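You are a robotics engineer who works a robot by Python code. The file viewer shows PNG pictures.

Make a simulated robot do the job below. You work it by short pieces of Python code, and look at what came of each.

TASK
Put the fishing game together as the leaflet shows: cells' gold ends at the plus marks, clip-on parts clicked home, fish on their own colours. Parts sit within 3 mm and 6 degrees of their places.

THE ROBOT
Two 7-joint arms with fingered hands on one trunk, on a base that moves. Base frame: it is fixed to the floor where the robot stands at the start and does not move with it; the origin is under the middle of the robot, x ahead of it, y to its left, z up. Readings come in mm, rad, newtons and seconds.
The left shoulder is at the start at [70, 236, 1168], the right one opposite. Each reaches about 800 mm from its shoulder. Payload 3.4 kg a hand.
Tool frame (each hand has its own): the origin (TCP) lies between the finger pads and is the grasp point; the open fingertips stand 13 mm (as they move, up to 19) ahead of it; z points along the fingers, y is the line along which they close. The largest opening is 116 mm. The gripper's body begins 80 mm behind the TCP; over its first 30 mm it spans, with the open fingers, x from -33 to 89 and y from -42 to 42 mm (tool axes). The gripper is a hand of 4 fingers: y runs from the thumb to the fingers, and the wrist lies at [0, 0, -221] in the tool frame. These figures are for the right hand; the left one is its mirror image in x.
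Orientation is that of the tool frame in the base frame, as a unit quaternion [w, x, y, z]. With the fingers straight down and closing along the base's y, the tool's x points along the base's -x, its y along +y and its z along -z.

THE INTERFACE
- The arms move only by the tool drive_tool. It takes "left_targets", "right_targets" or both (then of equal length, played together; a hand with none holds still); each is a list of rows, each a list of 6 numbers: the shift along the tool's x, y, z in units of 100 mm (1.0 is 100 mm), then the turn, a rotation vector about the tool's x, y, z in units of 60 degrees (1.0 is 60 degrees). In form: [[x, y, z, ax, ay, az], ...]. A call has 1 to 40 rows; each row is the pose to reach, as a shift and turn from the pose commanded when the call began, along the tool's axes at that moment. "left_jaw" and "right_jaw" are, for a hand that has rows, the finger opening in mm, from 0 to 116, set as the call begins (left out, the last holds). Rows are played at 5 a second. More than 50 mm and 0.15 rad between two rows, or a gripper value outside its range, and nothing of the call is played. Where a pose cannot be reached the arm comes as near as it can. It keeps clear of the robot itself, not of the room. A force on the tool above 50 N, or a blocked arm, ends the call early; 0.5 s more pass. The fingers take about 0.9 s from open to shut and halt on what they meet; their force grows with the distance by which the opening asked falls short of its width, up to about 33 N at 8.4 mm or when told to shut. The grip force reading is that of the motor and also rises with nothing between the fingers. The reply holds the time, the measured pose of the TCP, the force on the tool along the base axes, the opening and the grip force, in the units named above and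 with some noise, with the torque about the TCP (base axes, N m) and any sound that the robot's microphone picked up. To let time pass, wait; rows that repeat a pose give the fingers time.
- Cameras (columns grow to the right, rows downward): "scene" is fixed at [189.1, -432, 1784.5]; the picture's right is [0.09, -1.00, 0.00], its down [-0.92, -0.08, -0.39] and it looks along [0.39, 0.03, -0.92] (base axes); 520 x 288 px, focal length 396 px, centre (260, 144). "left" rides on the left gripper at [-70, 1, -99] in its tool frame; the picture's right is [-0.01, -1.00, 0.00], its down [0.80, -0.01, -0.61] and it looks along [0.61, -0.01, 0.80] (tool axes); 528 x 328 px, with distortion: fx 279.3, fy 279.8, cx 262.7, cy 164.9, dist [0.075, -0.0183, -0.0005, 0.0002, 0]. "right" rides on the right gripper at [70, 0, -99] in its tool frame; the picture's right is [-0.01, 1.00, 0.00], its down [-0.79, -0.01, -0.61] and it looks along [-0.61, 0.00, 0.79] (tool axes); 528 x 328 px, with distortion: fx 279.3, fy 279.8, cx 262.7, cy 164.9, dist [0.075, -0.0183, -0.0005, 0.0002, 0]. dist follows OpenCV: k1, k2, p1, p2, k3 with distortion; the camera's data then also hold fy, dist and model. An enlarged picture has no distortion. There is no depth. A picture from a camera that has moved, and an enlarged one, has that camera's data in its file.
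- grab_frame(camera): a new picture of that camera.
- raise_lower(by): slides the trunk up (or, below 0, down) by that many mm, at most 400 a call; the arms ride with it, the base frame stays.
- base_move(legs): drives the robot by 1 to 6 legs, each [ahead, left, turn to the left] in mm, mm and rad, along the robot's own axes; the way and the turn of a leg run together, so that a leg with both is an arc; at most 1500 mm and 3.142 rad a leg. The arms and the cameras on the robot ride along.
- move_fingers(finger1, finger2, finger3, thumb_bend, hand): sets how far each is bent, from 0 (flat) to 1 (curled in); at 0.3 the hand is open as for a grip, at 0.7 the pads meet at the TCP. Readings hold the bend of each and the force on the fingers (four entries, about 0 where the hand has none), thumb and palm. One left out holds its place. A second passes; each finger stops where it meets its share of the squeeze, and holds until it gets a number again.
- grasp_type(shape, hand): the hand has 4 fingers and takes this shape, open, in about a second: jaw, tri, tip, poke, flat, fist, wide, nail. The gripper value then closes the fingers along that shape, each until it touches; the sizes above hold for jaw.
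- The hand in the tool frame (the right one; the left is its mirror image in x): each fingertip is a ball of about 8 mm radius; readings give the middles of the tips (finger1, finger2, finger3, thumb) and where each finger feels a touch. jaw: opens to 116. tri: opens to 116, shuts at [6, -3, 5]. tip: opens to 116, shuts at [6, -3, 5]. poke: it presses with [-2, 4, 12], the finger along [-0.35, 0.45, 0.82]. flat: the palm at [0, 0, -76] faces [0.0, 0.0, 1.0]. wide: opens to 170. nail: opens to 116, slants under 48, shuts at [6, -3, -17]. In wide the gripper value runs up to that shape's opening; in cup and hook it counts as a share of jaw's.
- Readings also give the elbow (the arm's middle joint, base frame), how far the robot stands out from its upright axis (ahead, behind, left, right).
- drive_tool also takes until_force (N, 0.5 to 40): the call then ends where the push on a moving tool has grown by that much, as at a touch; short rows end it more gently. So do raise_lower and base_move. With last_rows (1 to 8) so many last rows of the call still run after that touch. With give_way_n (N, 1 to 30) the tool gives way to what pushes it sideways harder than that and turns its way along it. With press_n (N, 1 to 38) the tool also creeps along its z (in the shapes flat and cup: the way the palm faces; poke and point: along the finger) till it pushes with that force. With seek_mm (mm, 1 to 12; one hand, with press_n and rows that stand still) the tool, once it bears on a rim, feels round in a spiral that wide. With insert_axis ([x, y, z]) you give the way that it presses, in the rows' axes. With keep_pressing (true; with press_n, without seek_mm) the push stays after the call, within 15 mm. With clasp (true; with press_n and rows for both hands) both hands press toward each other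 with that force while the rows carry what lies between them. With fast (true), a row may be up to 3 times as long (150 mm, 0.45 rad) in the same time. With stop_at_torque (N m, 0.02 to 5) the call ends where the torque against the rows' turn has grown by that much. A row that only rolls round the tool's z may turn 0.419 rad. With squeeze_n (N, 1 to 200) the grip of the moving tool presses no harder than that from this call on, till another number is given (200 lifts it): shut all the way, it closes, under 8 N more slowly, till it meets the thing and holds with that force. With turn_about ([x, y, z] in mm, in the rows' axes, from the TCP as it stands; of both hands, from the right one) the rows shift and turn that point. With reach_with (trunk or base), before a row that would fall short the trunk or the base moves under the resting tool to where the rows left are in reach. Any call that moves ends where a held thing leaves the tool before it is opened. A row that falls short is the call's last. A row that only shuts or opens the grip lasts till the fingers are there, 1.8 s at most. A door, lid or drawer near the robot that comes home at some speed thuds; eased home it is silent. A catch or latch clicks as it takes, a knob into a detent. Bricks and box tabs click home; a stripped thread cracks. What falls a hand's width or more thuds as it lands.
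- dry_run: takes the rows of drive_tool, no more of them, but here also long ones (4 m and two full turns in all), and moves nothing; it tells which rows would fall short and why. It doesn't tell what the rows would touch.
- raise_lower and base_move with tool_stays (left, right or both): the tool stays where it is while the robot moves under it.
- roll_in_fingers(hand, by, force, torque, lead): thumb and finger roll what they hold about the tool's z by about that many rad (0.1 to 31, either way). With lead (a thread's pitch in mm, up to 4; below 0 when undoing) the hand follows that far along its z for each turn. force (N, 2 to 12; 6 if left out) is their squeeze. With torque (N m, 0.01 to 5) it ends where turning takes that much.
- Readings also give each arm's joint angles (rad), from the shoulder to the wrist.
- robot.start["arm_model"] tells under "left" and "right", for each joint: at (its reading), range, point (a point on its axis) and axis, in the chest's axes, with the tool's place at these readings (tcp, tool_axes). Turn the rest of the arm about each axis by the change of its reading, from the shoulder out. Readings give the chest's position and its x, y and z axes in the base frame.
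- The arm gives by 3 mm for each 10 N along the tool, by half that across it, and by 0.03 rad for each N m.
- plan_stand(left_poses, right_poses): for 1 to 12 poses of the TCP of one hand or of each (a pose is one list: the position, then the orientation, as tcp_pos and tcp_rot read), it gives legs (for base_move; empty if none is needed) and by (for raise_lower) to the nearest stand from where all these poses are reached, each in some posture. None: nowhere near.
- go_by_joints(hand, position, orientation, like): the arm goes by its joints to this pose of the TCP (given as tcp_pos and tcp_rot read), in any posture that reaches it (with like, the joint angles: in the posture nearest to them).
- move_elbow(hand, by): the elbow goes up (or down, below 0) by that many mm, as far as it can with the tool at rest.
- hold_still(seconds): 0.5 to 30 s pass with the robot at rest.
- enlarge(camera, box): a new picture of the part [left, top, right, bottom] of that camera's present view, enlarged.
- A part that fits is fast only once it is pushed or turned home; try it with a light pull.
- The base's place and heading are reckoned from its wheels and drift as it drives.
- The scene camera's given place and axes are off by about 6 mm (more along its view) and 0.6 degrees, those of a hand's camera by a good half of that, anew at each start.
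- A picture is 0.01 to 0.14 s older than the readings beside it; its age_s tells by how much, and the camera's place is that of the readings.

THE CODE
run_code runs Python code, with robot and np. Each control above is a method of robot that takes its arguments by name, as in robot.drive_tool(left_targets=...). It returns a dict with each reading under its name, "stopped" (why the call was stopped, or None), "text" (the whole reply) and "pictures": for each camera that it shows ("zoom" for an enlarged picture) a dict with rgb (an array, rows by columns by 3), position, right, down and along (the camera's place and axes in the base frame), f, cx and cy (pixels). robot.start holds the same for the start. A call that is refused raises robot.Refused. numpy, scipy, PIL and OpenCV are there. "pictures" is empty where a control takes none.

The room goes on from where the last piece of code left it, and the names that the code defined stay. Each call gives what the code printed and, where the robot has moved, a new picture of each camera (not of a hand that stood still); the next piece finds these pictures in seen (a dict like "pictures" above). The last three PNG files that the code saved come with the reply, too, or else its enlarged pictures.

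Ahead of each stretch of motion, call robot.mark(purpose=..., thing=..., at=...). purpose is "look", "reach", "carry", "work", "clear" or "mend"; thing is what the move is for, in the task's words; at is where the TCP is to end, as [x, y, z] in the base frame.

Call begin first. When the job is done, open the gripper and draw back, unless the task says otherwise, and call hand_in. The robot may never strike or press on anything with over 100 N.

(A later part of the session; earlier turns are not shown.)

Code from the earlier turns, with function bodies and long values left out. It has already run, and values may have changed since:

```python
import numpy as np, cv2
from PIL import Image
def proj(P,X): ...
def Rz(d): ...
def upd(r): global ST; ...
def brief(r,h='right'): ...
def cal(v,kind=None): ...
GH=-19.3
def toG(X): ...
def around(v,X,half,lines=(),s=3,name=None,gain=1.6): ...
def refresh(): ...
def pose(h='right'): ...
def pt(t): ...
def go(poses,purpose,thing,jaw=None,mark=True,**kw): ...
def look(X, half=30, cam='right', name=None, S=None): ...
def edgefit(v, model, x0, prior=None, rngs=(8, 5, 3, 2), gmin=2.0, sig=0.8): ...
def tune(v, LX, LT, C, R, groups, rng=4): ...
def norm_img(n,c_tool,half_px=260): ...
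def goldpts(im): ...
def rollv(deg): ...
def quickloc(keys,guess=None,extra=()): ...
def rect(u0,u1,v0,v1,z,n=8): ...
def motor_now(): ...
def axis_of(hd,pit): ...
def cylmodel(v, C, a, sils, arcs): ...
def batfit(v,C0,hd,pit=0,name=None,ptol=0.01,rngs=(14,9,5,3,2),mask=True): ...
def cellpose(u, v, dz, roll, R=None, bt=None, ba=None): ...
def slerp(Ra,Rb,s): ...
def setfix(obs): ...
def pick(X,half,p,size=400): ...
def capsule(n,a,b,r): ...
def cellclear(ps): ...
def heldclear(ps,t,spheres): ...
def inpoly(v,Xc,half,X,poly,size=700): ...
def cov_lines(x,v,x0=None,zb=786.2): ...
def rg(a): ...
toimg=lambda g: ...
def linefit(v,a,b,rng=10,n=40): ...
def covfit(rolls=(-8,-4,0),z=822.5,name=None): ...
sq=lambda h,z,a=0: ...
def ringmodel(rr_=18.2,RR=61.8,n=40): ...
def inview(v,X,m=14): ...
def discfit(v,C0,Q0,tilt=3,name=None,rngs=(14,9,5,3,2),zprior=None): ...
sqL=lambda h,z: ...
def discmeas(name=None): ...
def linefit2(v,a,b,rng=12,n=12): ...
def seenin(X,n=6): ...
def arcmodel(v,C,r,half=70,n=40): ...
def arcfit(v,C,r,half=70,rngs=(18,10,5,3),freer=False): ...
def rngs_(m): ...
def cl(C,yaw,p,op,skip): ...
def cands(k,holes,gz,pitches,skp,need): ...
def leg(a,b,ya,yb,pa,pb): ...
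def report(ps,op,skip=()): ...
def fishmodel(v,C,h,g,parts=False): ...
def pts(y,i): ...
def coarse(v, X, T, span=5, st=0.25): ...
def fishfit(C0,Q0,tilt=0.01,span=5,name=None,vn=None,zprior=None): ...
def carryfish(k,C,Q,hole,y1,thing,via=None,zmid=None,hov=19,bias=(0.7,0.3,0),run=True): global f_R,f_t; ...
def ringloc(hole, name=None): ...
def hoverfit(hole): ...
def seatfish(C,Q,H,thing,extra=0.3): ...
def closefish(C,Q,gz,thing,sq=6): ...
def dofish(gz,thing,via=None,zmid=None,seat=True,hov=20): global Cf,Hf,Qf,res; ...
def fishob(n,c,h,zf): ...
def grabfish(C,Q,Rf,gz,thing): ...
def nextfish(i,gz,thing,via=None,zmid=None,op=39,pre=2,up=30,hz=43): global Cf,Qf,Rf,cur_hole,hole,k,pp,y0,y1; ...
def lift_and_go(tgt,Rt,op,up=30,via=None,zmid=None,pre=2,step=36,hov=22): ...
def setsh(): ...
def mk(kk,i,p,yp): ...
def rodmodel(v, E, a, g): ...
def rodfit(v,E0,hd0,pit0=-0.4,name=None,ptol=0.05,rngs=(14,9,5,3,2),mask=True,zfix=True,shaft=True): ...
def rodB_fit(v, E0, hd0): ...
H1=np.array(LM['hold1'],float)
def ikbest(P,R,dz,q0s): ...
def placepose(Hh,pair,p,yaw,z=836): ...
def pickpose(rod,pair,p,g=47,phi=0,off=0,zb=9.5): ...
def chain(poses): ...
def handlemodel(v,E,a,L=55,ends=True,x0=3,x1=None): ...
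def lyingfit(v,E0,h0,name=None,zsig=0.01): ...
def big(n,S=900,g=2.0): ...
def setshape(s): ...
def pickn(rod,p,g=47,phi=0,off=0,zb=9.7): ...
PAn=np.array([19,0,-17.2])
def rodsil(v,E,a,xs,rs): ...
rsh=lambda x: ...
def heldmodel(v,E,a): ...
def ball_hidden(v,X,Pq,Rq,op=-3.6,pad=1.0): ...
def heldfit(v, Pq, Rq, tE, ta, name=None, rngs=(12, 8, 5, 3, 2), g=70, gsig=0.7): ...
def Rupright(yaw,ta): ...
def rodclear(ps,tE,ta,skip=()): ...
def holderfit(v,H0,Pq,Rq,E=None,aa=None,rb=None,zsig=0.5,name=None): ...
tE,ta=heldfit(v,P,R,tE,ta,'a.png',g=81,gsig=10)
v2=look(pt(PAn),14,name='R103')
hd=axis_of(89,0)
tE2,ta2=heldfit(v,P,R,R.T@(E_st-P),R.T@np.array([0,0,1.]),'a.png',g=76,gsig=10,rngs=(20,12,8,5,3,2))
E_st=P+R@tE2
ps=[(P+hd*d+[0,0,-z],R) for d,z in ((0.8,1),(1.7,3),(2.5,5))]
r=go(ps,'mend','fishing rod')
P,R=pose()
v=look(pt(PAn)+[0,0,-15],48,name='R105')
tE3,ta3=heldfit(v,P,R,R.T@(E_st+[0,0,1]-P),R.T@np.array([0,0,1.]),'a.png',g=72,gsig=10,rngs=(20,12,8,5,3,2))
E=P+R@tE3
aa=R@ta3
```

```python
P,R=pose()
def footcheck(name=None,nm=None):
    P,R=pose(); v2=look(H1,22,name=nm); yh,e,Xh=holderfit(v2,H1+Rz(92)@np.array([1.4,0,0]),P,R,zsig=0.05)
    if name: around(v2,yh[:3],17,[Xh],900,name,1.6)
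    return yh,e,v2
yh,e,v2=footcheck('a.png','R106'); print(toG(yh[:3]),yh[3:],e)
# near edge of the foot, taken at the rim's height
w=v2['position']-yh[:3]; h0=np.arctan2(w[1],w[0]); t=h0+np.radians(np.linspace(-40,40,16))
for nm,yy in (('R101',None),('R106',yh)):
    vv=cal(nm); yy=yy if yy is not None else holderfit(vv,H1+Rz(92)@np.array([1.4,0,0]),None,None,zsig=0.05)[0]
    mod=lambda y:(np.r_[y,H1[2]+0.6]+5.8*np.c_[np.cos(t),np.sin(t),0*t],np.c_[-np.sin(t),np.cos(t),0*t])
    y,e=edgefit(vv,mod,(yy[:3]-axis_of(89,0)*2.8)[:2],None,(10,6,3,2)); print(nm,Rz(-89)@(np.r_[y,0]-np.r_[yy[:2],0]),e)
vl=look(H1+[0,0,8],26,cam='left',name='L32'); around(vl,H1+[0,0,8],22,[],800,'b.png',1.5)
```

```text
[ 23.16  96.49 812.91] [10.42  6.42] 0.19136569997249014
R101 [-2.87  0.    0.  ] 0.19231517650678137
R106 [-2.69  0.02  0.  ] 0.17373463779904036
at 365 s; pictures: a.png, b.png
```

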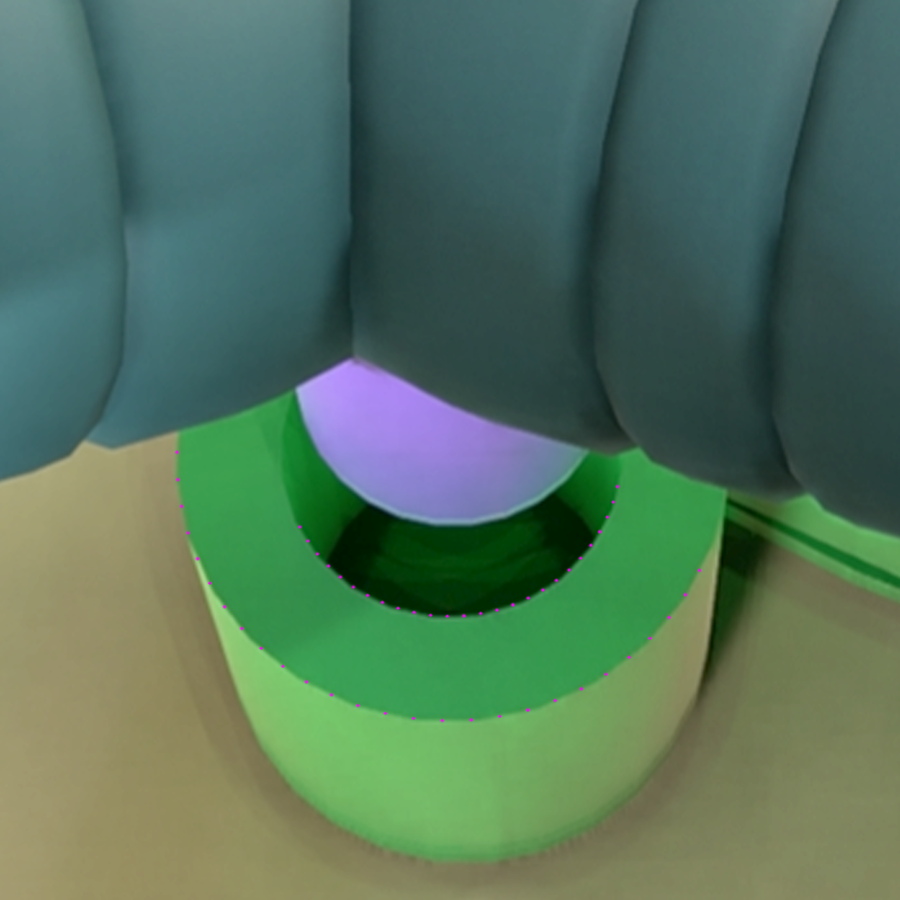

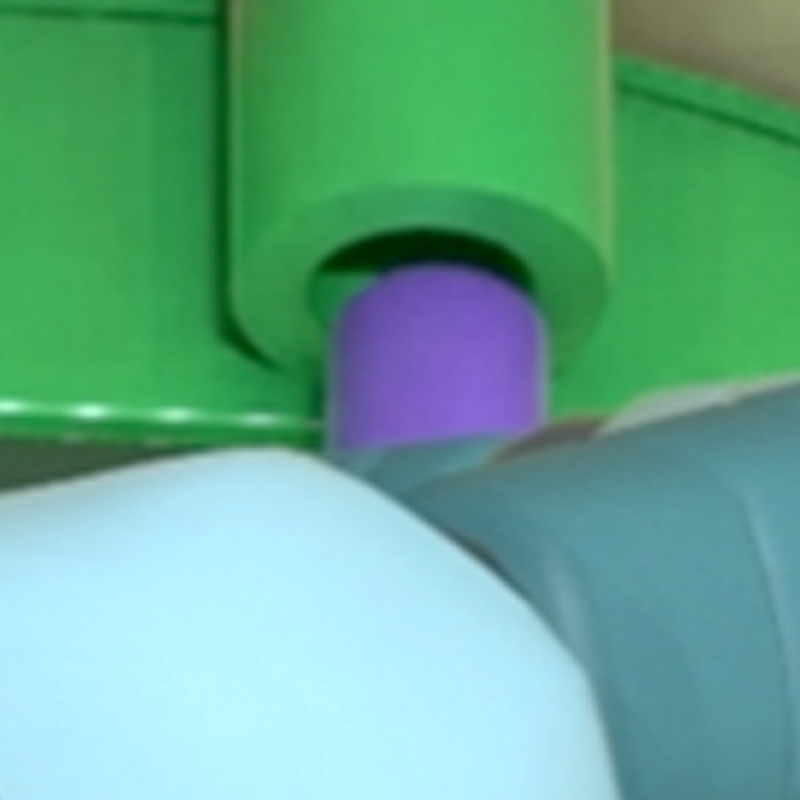

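```python
P,R=pose(); hd=axis_of(89,0)
ps=[(P+hd*d+[0,0,-z],R) for d,z in ((0.2,2),(0.5,4.5),(0.8,7),(1.1,9.5),(1.4,12),(1.6,14.5),(1.6,17.5),(1.5,21),(1.4,24),(1.3,25.5))]
r=go(ps,'mend','fishing rod',until_force=2.5)
def topmodel(v,E,a):
    xs=np.linspace(64,118,30); X1,T1=rodsil(v,E,a,xs,rsh(xs))
    xs=np.linspace(30,53,14); X2,T2=rodsil(v,E,a,xs,np.full(14,6.0))
    X3,T3=cylmodel(v,E,a,[],[(55.8,-5.8,75,20)])
    return np.vstack([X1,X2,X3]),np.vstack([T1,T2,T3])
def leanfit(v,F0,a0,op,name=None,fsig=0.4,model=None):
    # the foot stays near F0; unknowns: foot shift (3) and lean (2)
    P,R=pose(); model=model or topmodel
    un=lambda y:(F0+y[:3],(lambda a_:a_/np.linalg.norm(a_))(np.array([np.radians(y[3]),np.radians(y[4]),1.])))
    y=np.r_[0,0,0,np.degrees(a0[:2]/a0[2])]; Hh,Wd=v['rgb'].shape[:2]
    for it in range(2):
        X0=model(v,*un(y))[0]; p=proj(v,X0); m=~ball_hidden(v,X0,P,R,op)&(p[:,0]>14)&(p[:,1]>14)&(p[:,0]<Wd-14)&(p[:,1]<Hh-14)
        m&=v['rgb'][np.clip(p[:,1].astype(int)-8,0,Hh-1),np.clip(p[:,0].astype(int),0,Wd-1)].sum(1)>0
        mod=lambda y:tuple(z[m] for z in model(v,*un(y)))
        y,e=edgefit(v,mod,y,lambda y:y[:3]/fsig*0.3,(25,16,10,6,3,2) if it==0 else (5,3,2))
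    E,a_=un(y); A=pt(PAn); g=(A-E)@a_; d=E+a_*g-A; yy=d@R[:,1]
    print('foot shift',y[:3].round(2),'lean along/across',(Rz(-89)@np.r_[y[3:5],0])[:2].round(2),'g',round(g,1),'h',round(np.sqrt(max(d@d-yy**2,0))*np.sign(d@R[:,2]),2),'y',round(yy,2),'e',round(e,2),'n',m.sum())
    if name: around(v,E+a_*52,30,[mod(y)[0]],1000,name,1.6)
    return E,a_
P,R=pose(); v=look(pt(PAn)+[0,0,8],42,name='R107')
yh,e,v2=footcheck('b.png','R108'); print(toG(yh[:3]),yh[3:],e)
F0=np.r_[(H1+Rz(GH)@np.array([-0.6,0.7,0]))[:2],H1[2]]-hd*2.75
E,aa=leanfit(v,F0,np.array([0,0,1.])+hd*np.radians(2),-8,'a.png',fsig=1)
vl2=look(E+aa*125,30,cam='left',name='L33'); 
Image.fromarray(np.hstack([around(cal(n),E_st+[0,0,121],16,[],500,None,1.3) for n in ('L29','L31','L33')])).save('c.png')
```

```text
t 367.4 stop None P [ 555.68 -372.06  834.42] yaw/pitch/roll [ 89.26 -51.64  -3.49] F [0.1, -0.1, -0.5] w 0.2 gf 5.1
  q [1.134, -0.093, -2.22, 1.435, -2.147, 1.859, 1.475] el [487.9, -434.4, 1153.7] tips [[19.3, 4.7, -18.9], [-18.7, 5.6, -16.4], [-18.7, -6.4, -17.2], [19.3, -3.5, -17.5]] ff [0.0, 0.0, 0.0, 0.1, 0.1, 0.0]
  >> right joints allow a turn about the tool's z of: [1.571, -4.538]
  err [0.71 1.27 1.78] [0.03 0.06 0.07]
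[ 23.19  96.98 812.91] [10.85  6.84] 0.1905486484268457
foot shift [ 0.09  0.01 -0.4 ] lean along/across [1.68 0.17] g 47.9 h 14.8 y 1.03 e 0.22 n 60
at 367 s; pictures: scene, right, b.png, a.png, c.png
```

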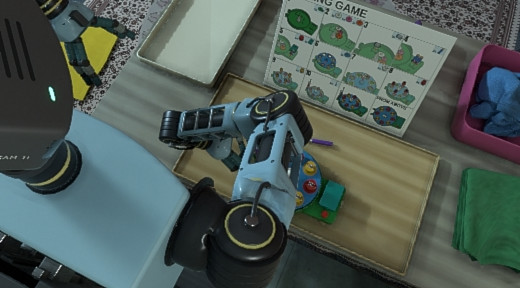

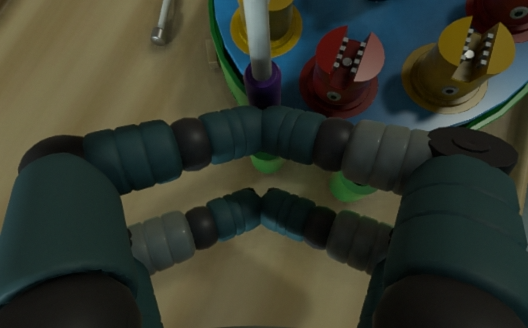

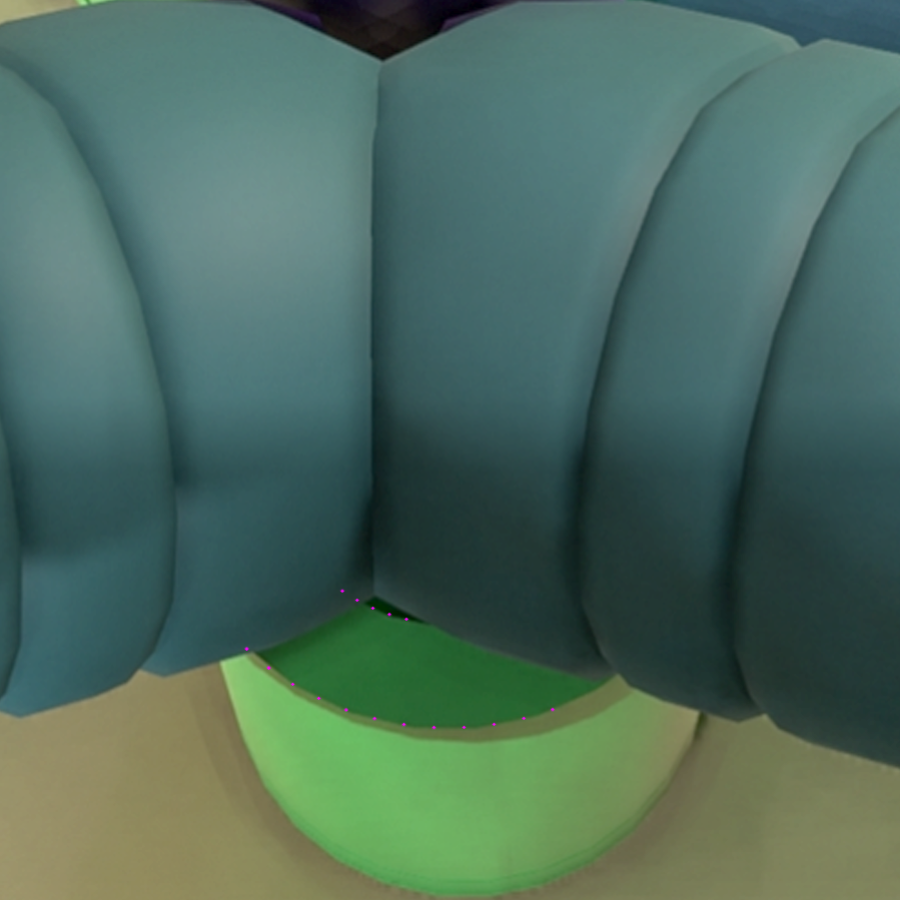

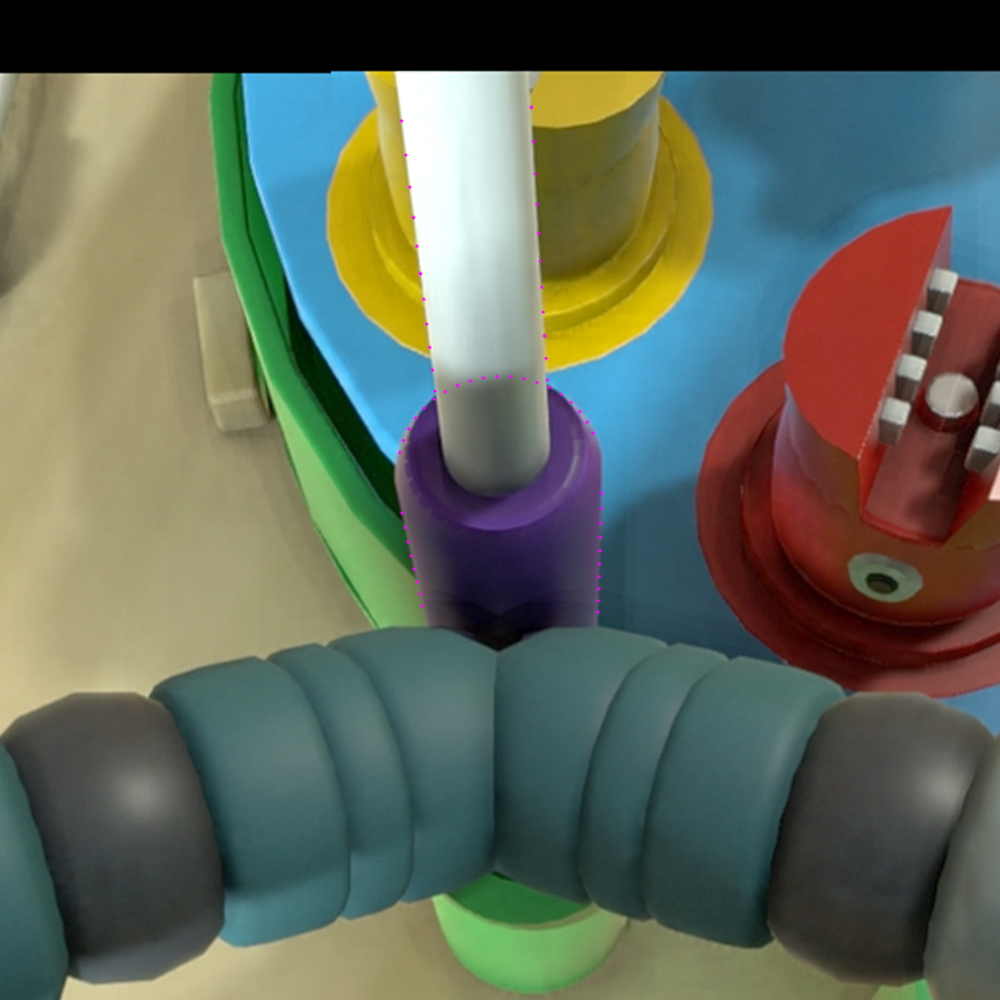

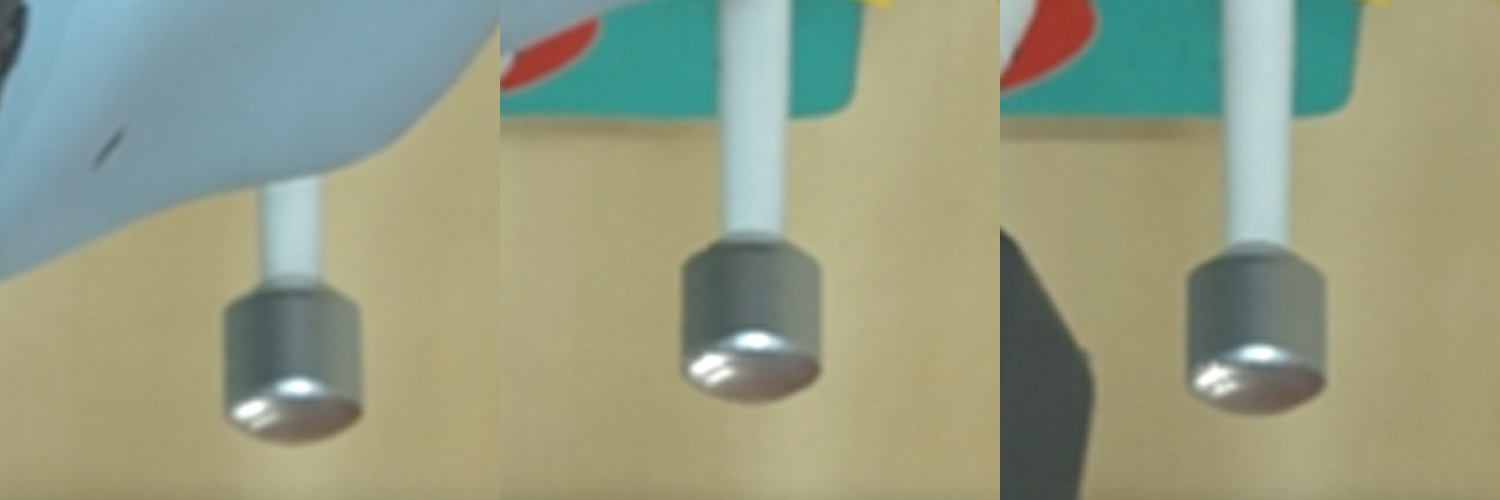

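```python
P,R=pose()
ps=[(P+hd*-d+[0,0,-z]+R[:,1]*0.3*k,R) for d,z,k in ((2.0,0.2,0.4),(4.0,0.4,0.8),(5.3,0.5,1),(5.9,0.5,1))]
r=go(ps,'mend','fishing rod',jaw=6.5)
P,R=pose(); v=look(pt(PAn)+[0,0,8],42,name='R109')
E,aa=leanfit(v,F0,aa,6.5,'a.png',fsig=1)
v2=look(pt(PAn),14,name='R110'); im=around(v2,pt(PAn),12,[],960,None,2.0)
for k in range(-10,11,1): cv2.line(im,(480+k*40,475),(480+k*40,485 if k%5 else 495),(255,255,0),1)
Image.fromarray(im).save('b.png')
vl2=look(E+aa*125,45,cam='left',name='L34'); around(vl2,E_st+[0,0,121],40,[],800,'c.png',1.3)
```

```text
t 368.6 stop None P [ 554.58 -376.38  831.97] yaw/pitch/roll [ 89.1  -51.7   -3.67] F [-0.9, -0.1, -0.3] w 6.8 gf 0.1
  q [1.138, -0.08, -2.225, 1.443, -2.152, 1.85, 1.475] el [489.7, -440.3, 1154.3] tips [[19.1, 10.9, -18.0], [-18.5, 10.7, -16.8], [-18.9, -11.3, -16.8], [18.7, -11.0, -18.6]] ff [0.1, 0.0, 0.1, 0.0, 0.0, 0.0]
  >> right joints allow a turn about the tool's z of: [1.571, -4.538]
  err [-0.7   1.59 -1.94] [-0.06 -0.11 -0.03]
foot shift [-1.61  2.73  4.74] lean along/across [ 1.18 -0.95] g 40.1 h 8.39 y 0.56 e 0.16 n 56
at 369 s; pictures: scene, right, a.png, b.png, c.png
```

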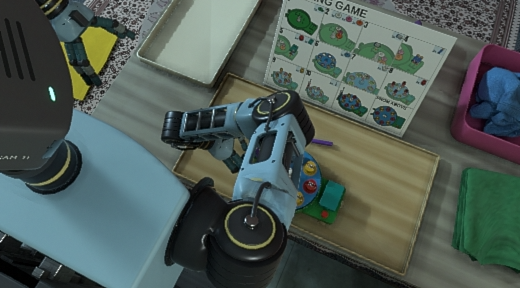

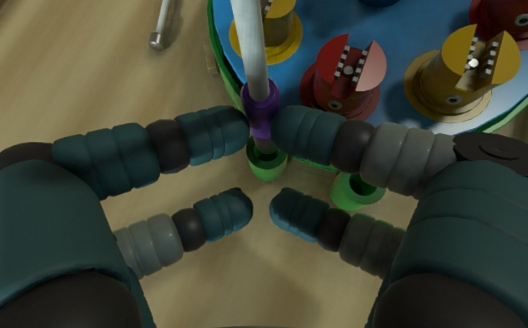

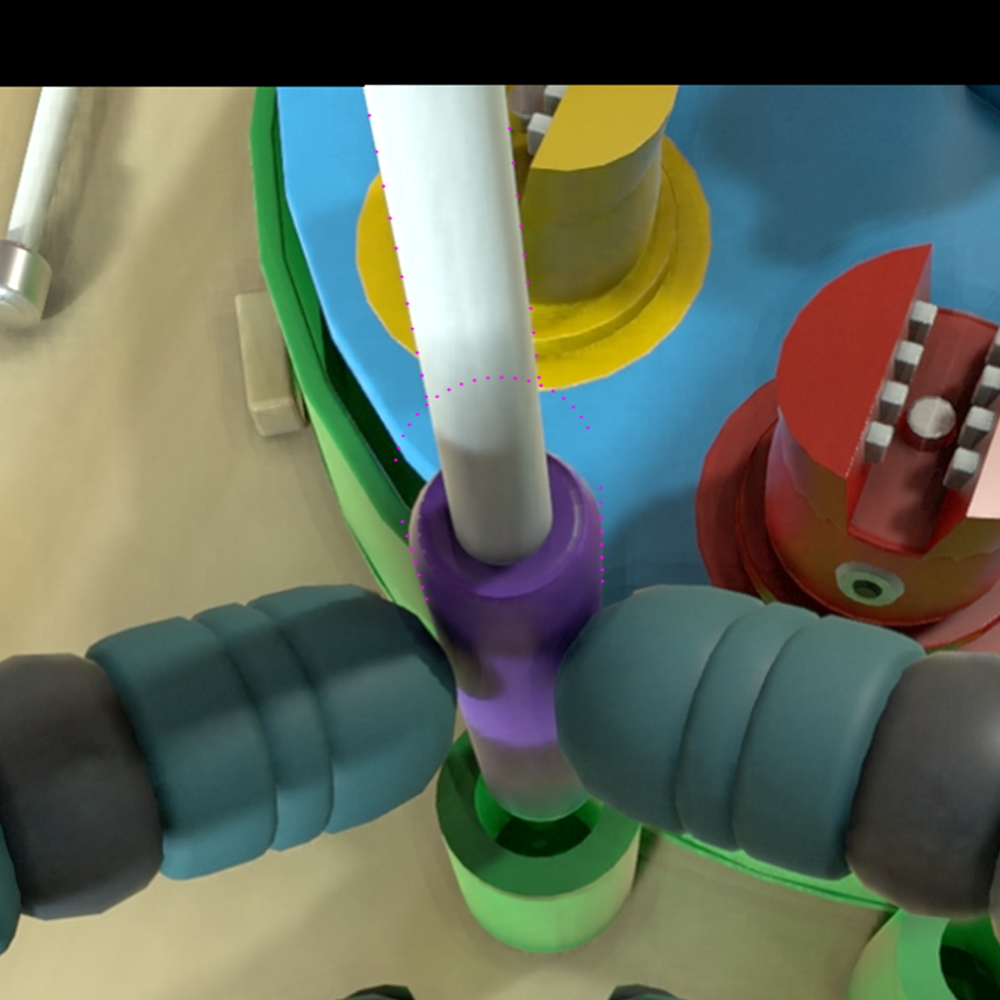

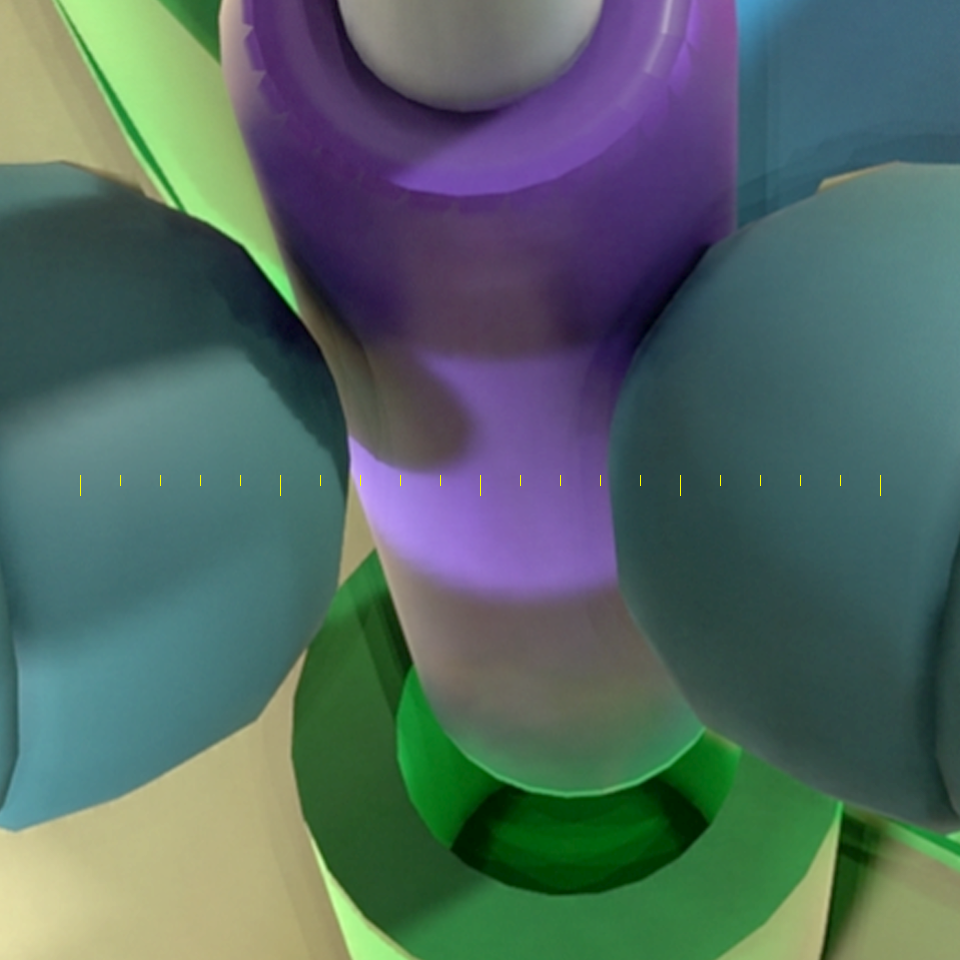

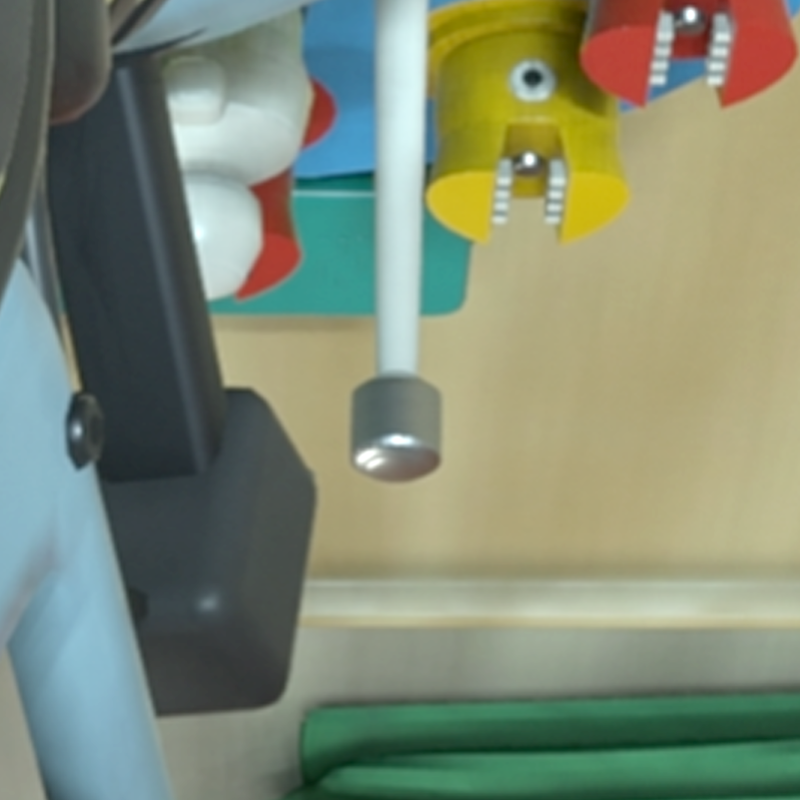

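```python
def fullmodel(v,E,a):
    xs=np.linspace(66,118,26); X1,T1=rodsil(v,E,a,xs,rsh(xs))
    xs=np.linspace(3,53,26); X2,T2=rodsil(v,E,a,xs,np.full(26,6.0))
    X3,T3=cylmodel(v,E,a,[],[(0.6,5.8,60,16),(LH,3.1,60,12)])
    return np.vstack([X1,X2,X3]),np.vstack([T1,T2,T3])
LH=56.0
def leanfit(v,F0,a0,op,name=None,fsig=0.4,rngs=(16,10,6,3,2),hdg=89,half=30):
    P,R=pose(); model=fullmodel
    un=lambda y:(F0+y[:3],(lambda a_:a_/np.linalg.norm(a_))(np.array([np.radians(y[3]),np.radians(y[4]),1.])))
    y=np.r_[0,0,0,np.degrees(a0[:2]/a0[2])]; Hh,Wd=v['rgb'].shape[:2]
    for it in range(2):
        X0=model(v,*un(y))[0]; p=proj(v,X0); m=~ball_hidden(v,X0,P,R,op,pad=0.8)&(p[:,0]>14)&(p[:,1]>14)&(p[:,0]<Wd-14)&(p[:,1]<Hh-14)
        m&=v['rgb'][np.clip(p[:,1].astype(int)-8,0,Hh-1),np.clip(p[:,0].astype(int),0,Wd-1)].sum(1)>0
        mod=lambda y:tuple(z[m] for z in model(v,*un(y)))
        y,e=edgefit(v,mod,y,lambda y:y[:3]/fsig*0.3,rngs if it==0 else (5,3,2))
    E,a_=un(y); A=pt(PAn); g=(A-E)@a_; d=E+a_*g-A; yy=d@R[:,1]
    print('foot shift',y[:3].round(2),'lean along/across',(Rz(-hdg)@np.r_[y[3:5],0])[:2].round(2),'g',round(g,1),'h',round(np.sqrt(max(d@d-yy**2,0))*np.sign(d@R[:,2]),2),'y',round(yy,2),'e',round(e,2),'n',m.sum())
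    if name: around(v,E+a_*48,half,[mod(y)[0]],1000,name,1.6)
    return E,a_
P,R=pose(); v=cal('R109')
def holderfit(v,H0,Pq,Rq,op=-3.6,zsig=0.5,free=False,rngs=(16,10,6,3,2),ro=10.43,ri=6.41):
    w=v['position']-H0; h0=np.arctan2(w[1],w[0]); t=h0+np.radians(np.linspace(-110,110,44)); t2=h0+np.radians(np.linspace(-75,75,26))
    def raw(y):
        X=np.vstack([y[:3]+ro*np.c_[np.cos(t),np.sin(t),0*t],y[:3]+ri*np.c_[np.cos(t2),np.sin(t2),0*t2]])
        T=np.vstack([np.c_[-np.sin(t),np.cos(t),0*t],np.c_[-np.sin(t2),np.cos(t2),0*t2]]); return X,T
    y=np.array(H0,float); X0=raw(y)[0]; m=~ball_hidden(v,X0,Pq,Rq,op,pad=0.5) if Pq is not None else np.ones(len(X0),bool)
    mod=lambda y:(raw(y)[0][m],raw(y)[1][m])
    y,e=edgefit(v,mod,y,lambda y:[(y[2]-H0[2])/zsig*0.3],rngs)
    return y,e,mod(y)[0]
v2=look(H1,22,name='R111'); Hn,e,Xh=holderfit(v2,H1+hd*2,P,R,6.5,zsig=1,rngs=(25,16,10,6,3,2)); print(toG(Hn),e,len(Xh))
Fq=Hn-hd*2.75; a0=pt(PAn)-hd*8.3+R[:,1]*0.5-Fq; a0/=np.linalg.norm(a0)
E,aa=leanfit(v,Fq,a0,6.5,'a.png',fsig=1)
around(v2,Hn,17,[Xh,fullmodel(v2,E,aa)[0]],900,'b.png',1.6)
print('foot - hole',Rz(-89)@(E-Hn))
```

```text
[ 21.82  97.57 812.09] 0.22063736497400116 55
foot shift [-0.21 -0.04  0.83] lean along/across [ 3.63 -0.37] g 45.2 h 8.25 y 0.5 e 0.23 n 65
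foot - hole [-2.79  0.21  0.83]
at 369 s; pictures: a.png, b.png
```

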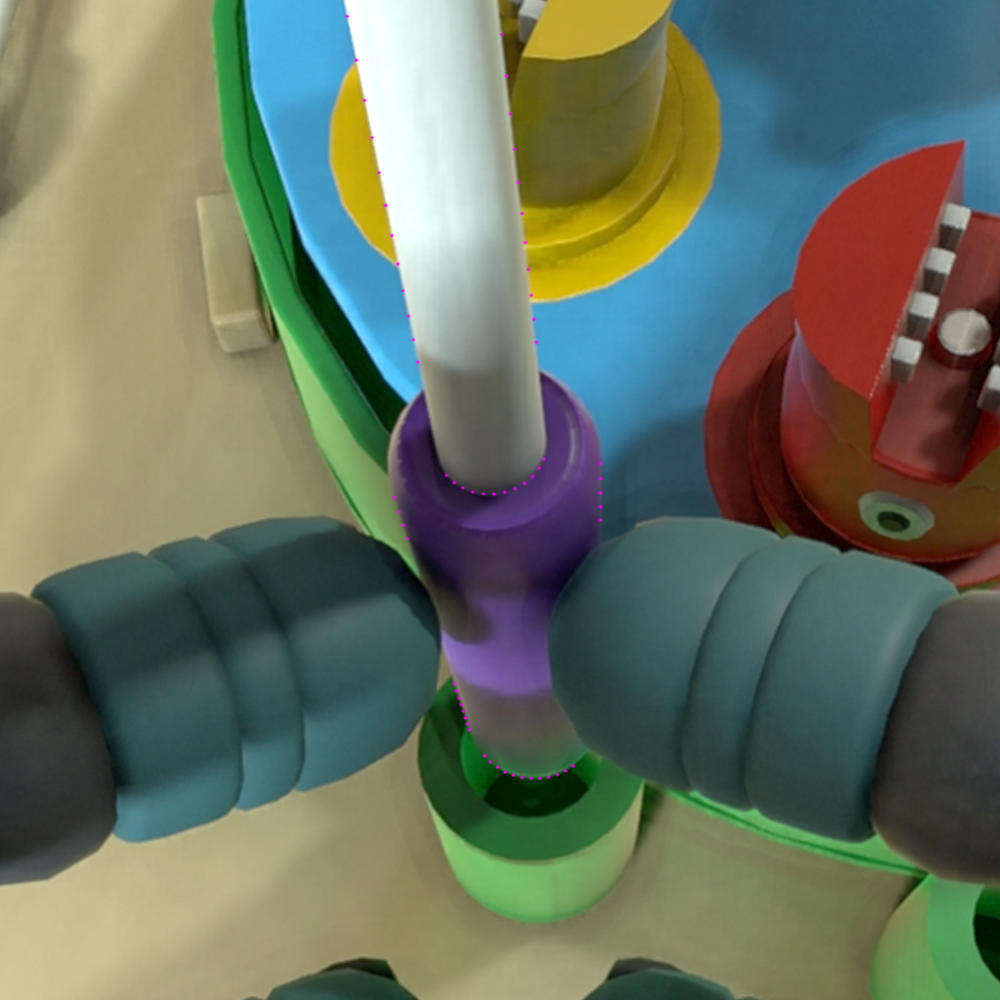

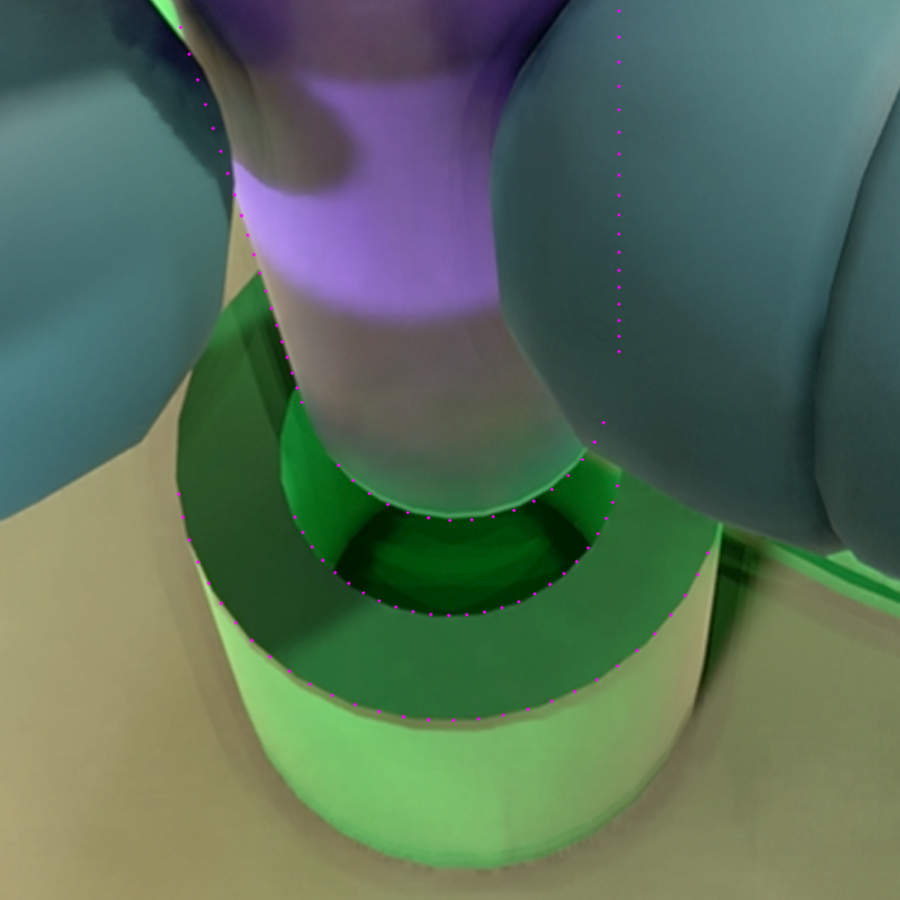

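```python
P,R=pose()
ps=[(P+hd*-d+R[:,1]*0.3*k,R) for d,k in ((2.2,0.4),(4.0,0.8),(5.1,1),(5.6,1))]
r=go(ps,'mend','fishing rod',jaw=10.7)
P,R=pose(); v=look(pt(PAn)+[0,0,4],42,name='R112')
v2=look(H1,22,name='R113'); Hn,e,Xh=holderfit(v2,Hn,P,R,10.7,zsig=1,rngs=(25,16,10,6,3,2)); print(toG(Hn),e,len(Xh))
Fq=Hn-hd*2.75; a0=pt(PAn)-hd*3.8+R[:,1]*0.3-Fq; a0/=np.linalg.norm(a0)
E,aa=leanfit(v,Fq,a0,10.7,'a.png',fsig=1); print('foot - hole',Rz(-89)@(E-Hn))
im=around(v2,pt(PAn),12,[],960,None,2.0)
for k in range(-10,11,1): cv2.line(im,(480+k*40,475),(480+k*40,485 if k%5 else 495),(255,255,0),1)
Image.fromarray(im).save('b.png')
```

```text
t 369.7 stop None P [ 555.71 -382.81  832.69] yaw/pitch/roll [ 89.17 -51.57  -3.6 ] F [0.0, -0.1, -0.4] w 10.6 gf 0.1
  q [1.145, -0.065, -2.229, 1.457, -2.155, 1.845, 1.475] el [489.6, -446.6, 1160.4] tips [[18.8, 13.0, -18.3], [-18.9, 13.4, -16.9], [-19.2, -12.8, -17.5], [19.7, -13.0, -17.9]] ff [0.0, 0.0, 0.0, 0.1, 0.0, 0.1]
  >> right joints allow a turn about the tool's z of: [1.571, -4.538]
  err [ 1.52 -0.83  0.73] [0.13 0.04 0.02]
[ 23.28  97.37 812.92] 0.22635043076136396 68
foot shift [-0.08 -1.3  -2.71] lean along/across [ 2.57 -0.41] g 48.3 h 4.38 y 0.04 e 0.24 n 85
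foot - hole [-4.05  0.06 -2.71]
at 370 s; pictures: scene, right, a.png, b.png
```

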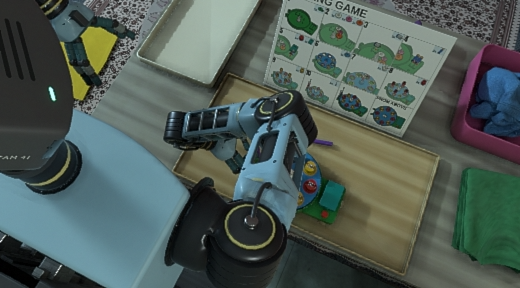

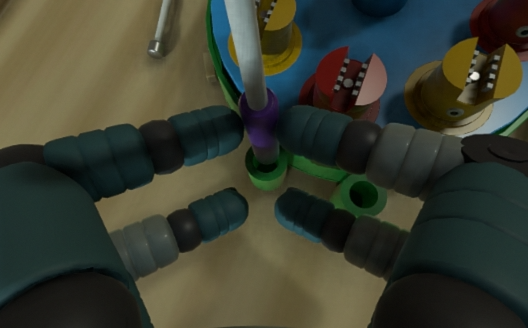

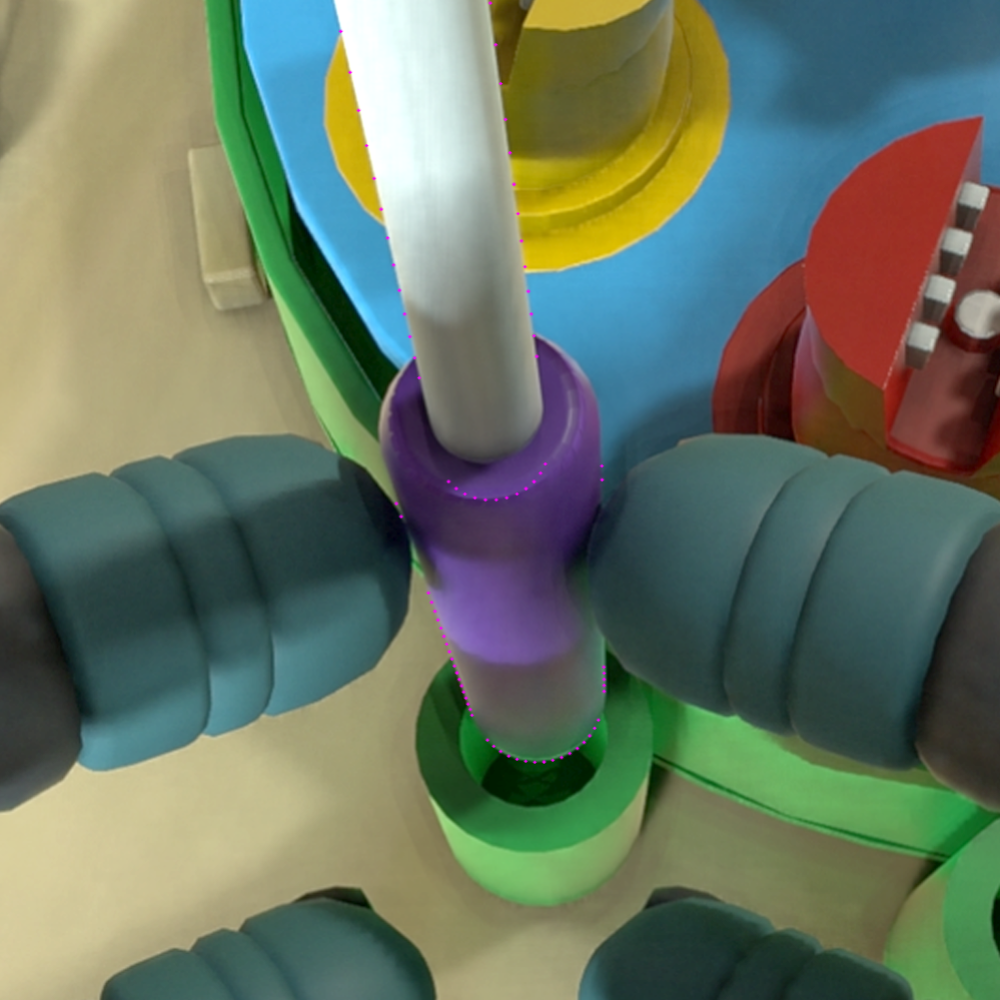

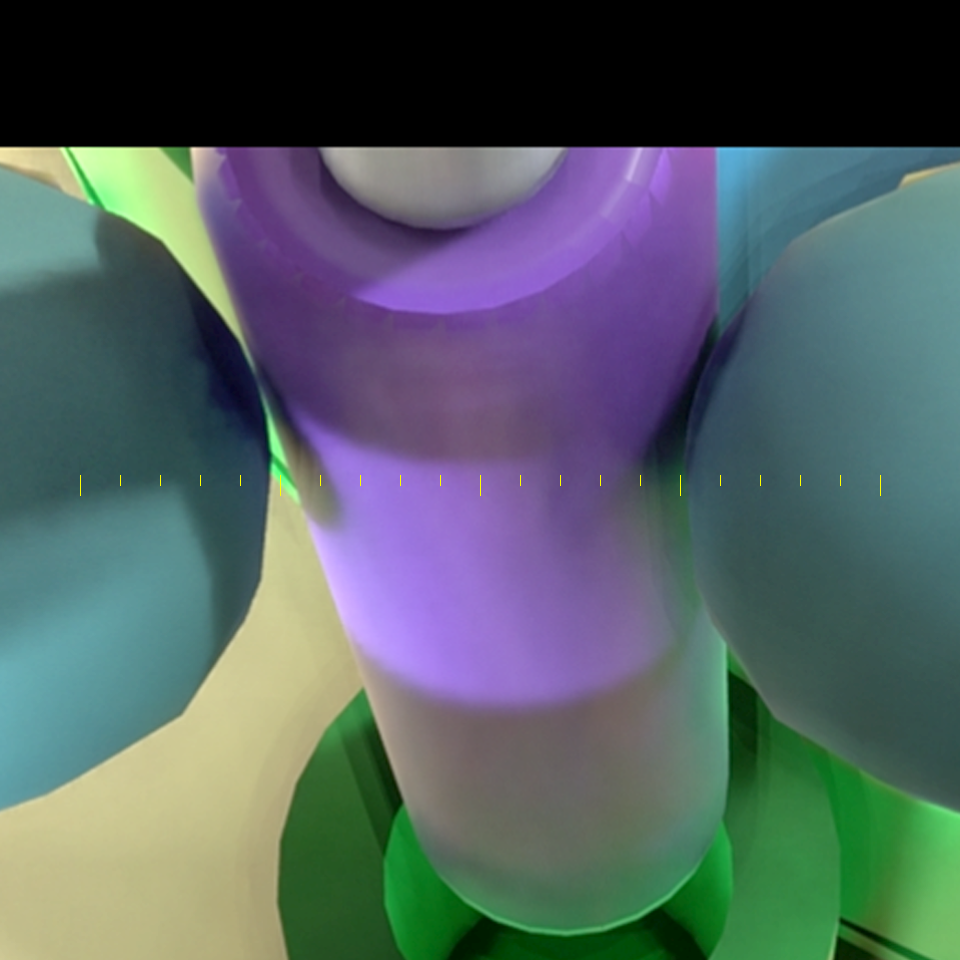

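```python
P,R=pose()
r=go([(P,R)]*4,'mend','fishing rod',jaw=0,squeeze_n=4)
P,R=pose(); v=look(pt(PAn)+[0,0,4],42,name='R114')
v2=look(H1,22,name='R115'); Hn,e,Xh=holderfit(v2,Hn,P,R,8,zsig=1,rngs=(16,10,6,3,2)); print(toG(Hn),e,len(Xh))
Fq=Hn-hd*2.75+[0,0,0.3]; a0=pt(PAn)-hd*4.0+R[:,1]*0.3-Fq; a0/=np.linalg.norm(a0)
E,aa=leanfit(v,Fq,a0,8,'a.png',fsig=0.5,rngs=(10,6,3,2)); print('foot - hole',Rz(-89)@(E-Hn))
im=around(v,pt(PAn),12,[],960,None,2.0)
for k in range(-10,11,1): cv2.line(im,(480+k*40,475),(480+k*40,485 if k%5 else 495),(255,255,0),1)
Image.fromarray(im).save('b.png')
```

```text
t 371.0 stop None P [ 554.79 -382.81  832.81] yaw/pitch/roll [ 89.35 -51.63  -3.47] F [0.7, 0.1, -0.3] w 0.0 gf 4.1
  q [1.147, -0.063, -2.229, 1.461, -2.154, 1.845, 1.475] el [493.7, -446.9, 1153.9] tips [[18.9, 5.8, -18.3], [-19.3, 6.5, -16.3], [-19.5, -5.8, -16.3], [19.5, -6.4, -17.0]] ff [0.0, 0.0, 0.0, 0.2, 0.0, 0.0]
  >> right joints allow a turn about the tool's z of: [1.571, -4.538]
  err [-0.92 -0.    0.12] [-0.05  0.08  0.08]
[ 21.98  97.51 812.55] 0.20261022555742608 67
foot shift [-2.07 -1.05 -4.51] lean along/across [-1.   -2.05] g 50.0 h 6.6 y 1.04 e 0.32 n 75
foot - hole [-3.84  2.06 -4.21]
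at 371 s; pictures: scene, right, a.png, b.png
```

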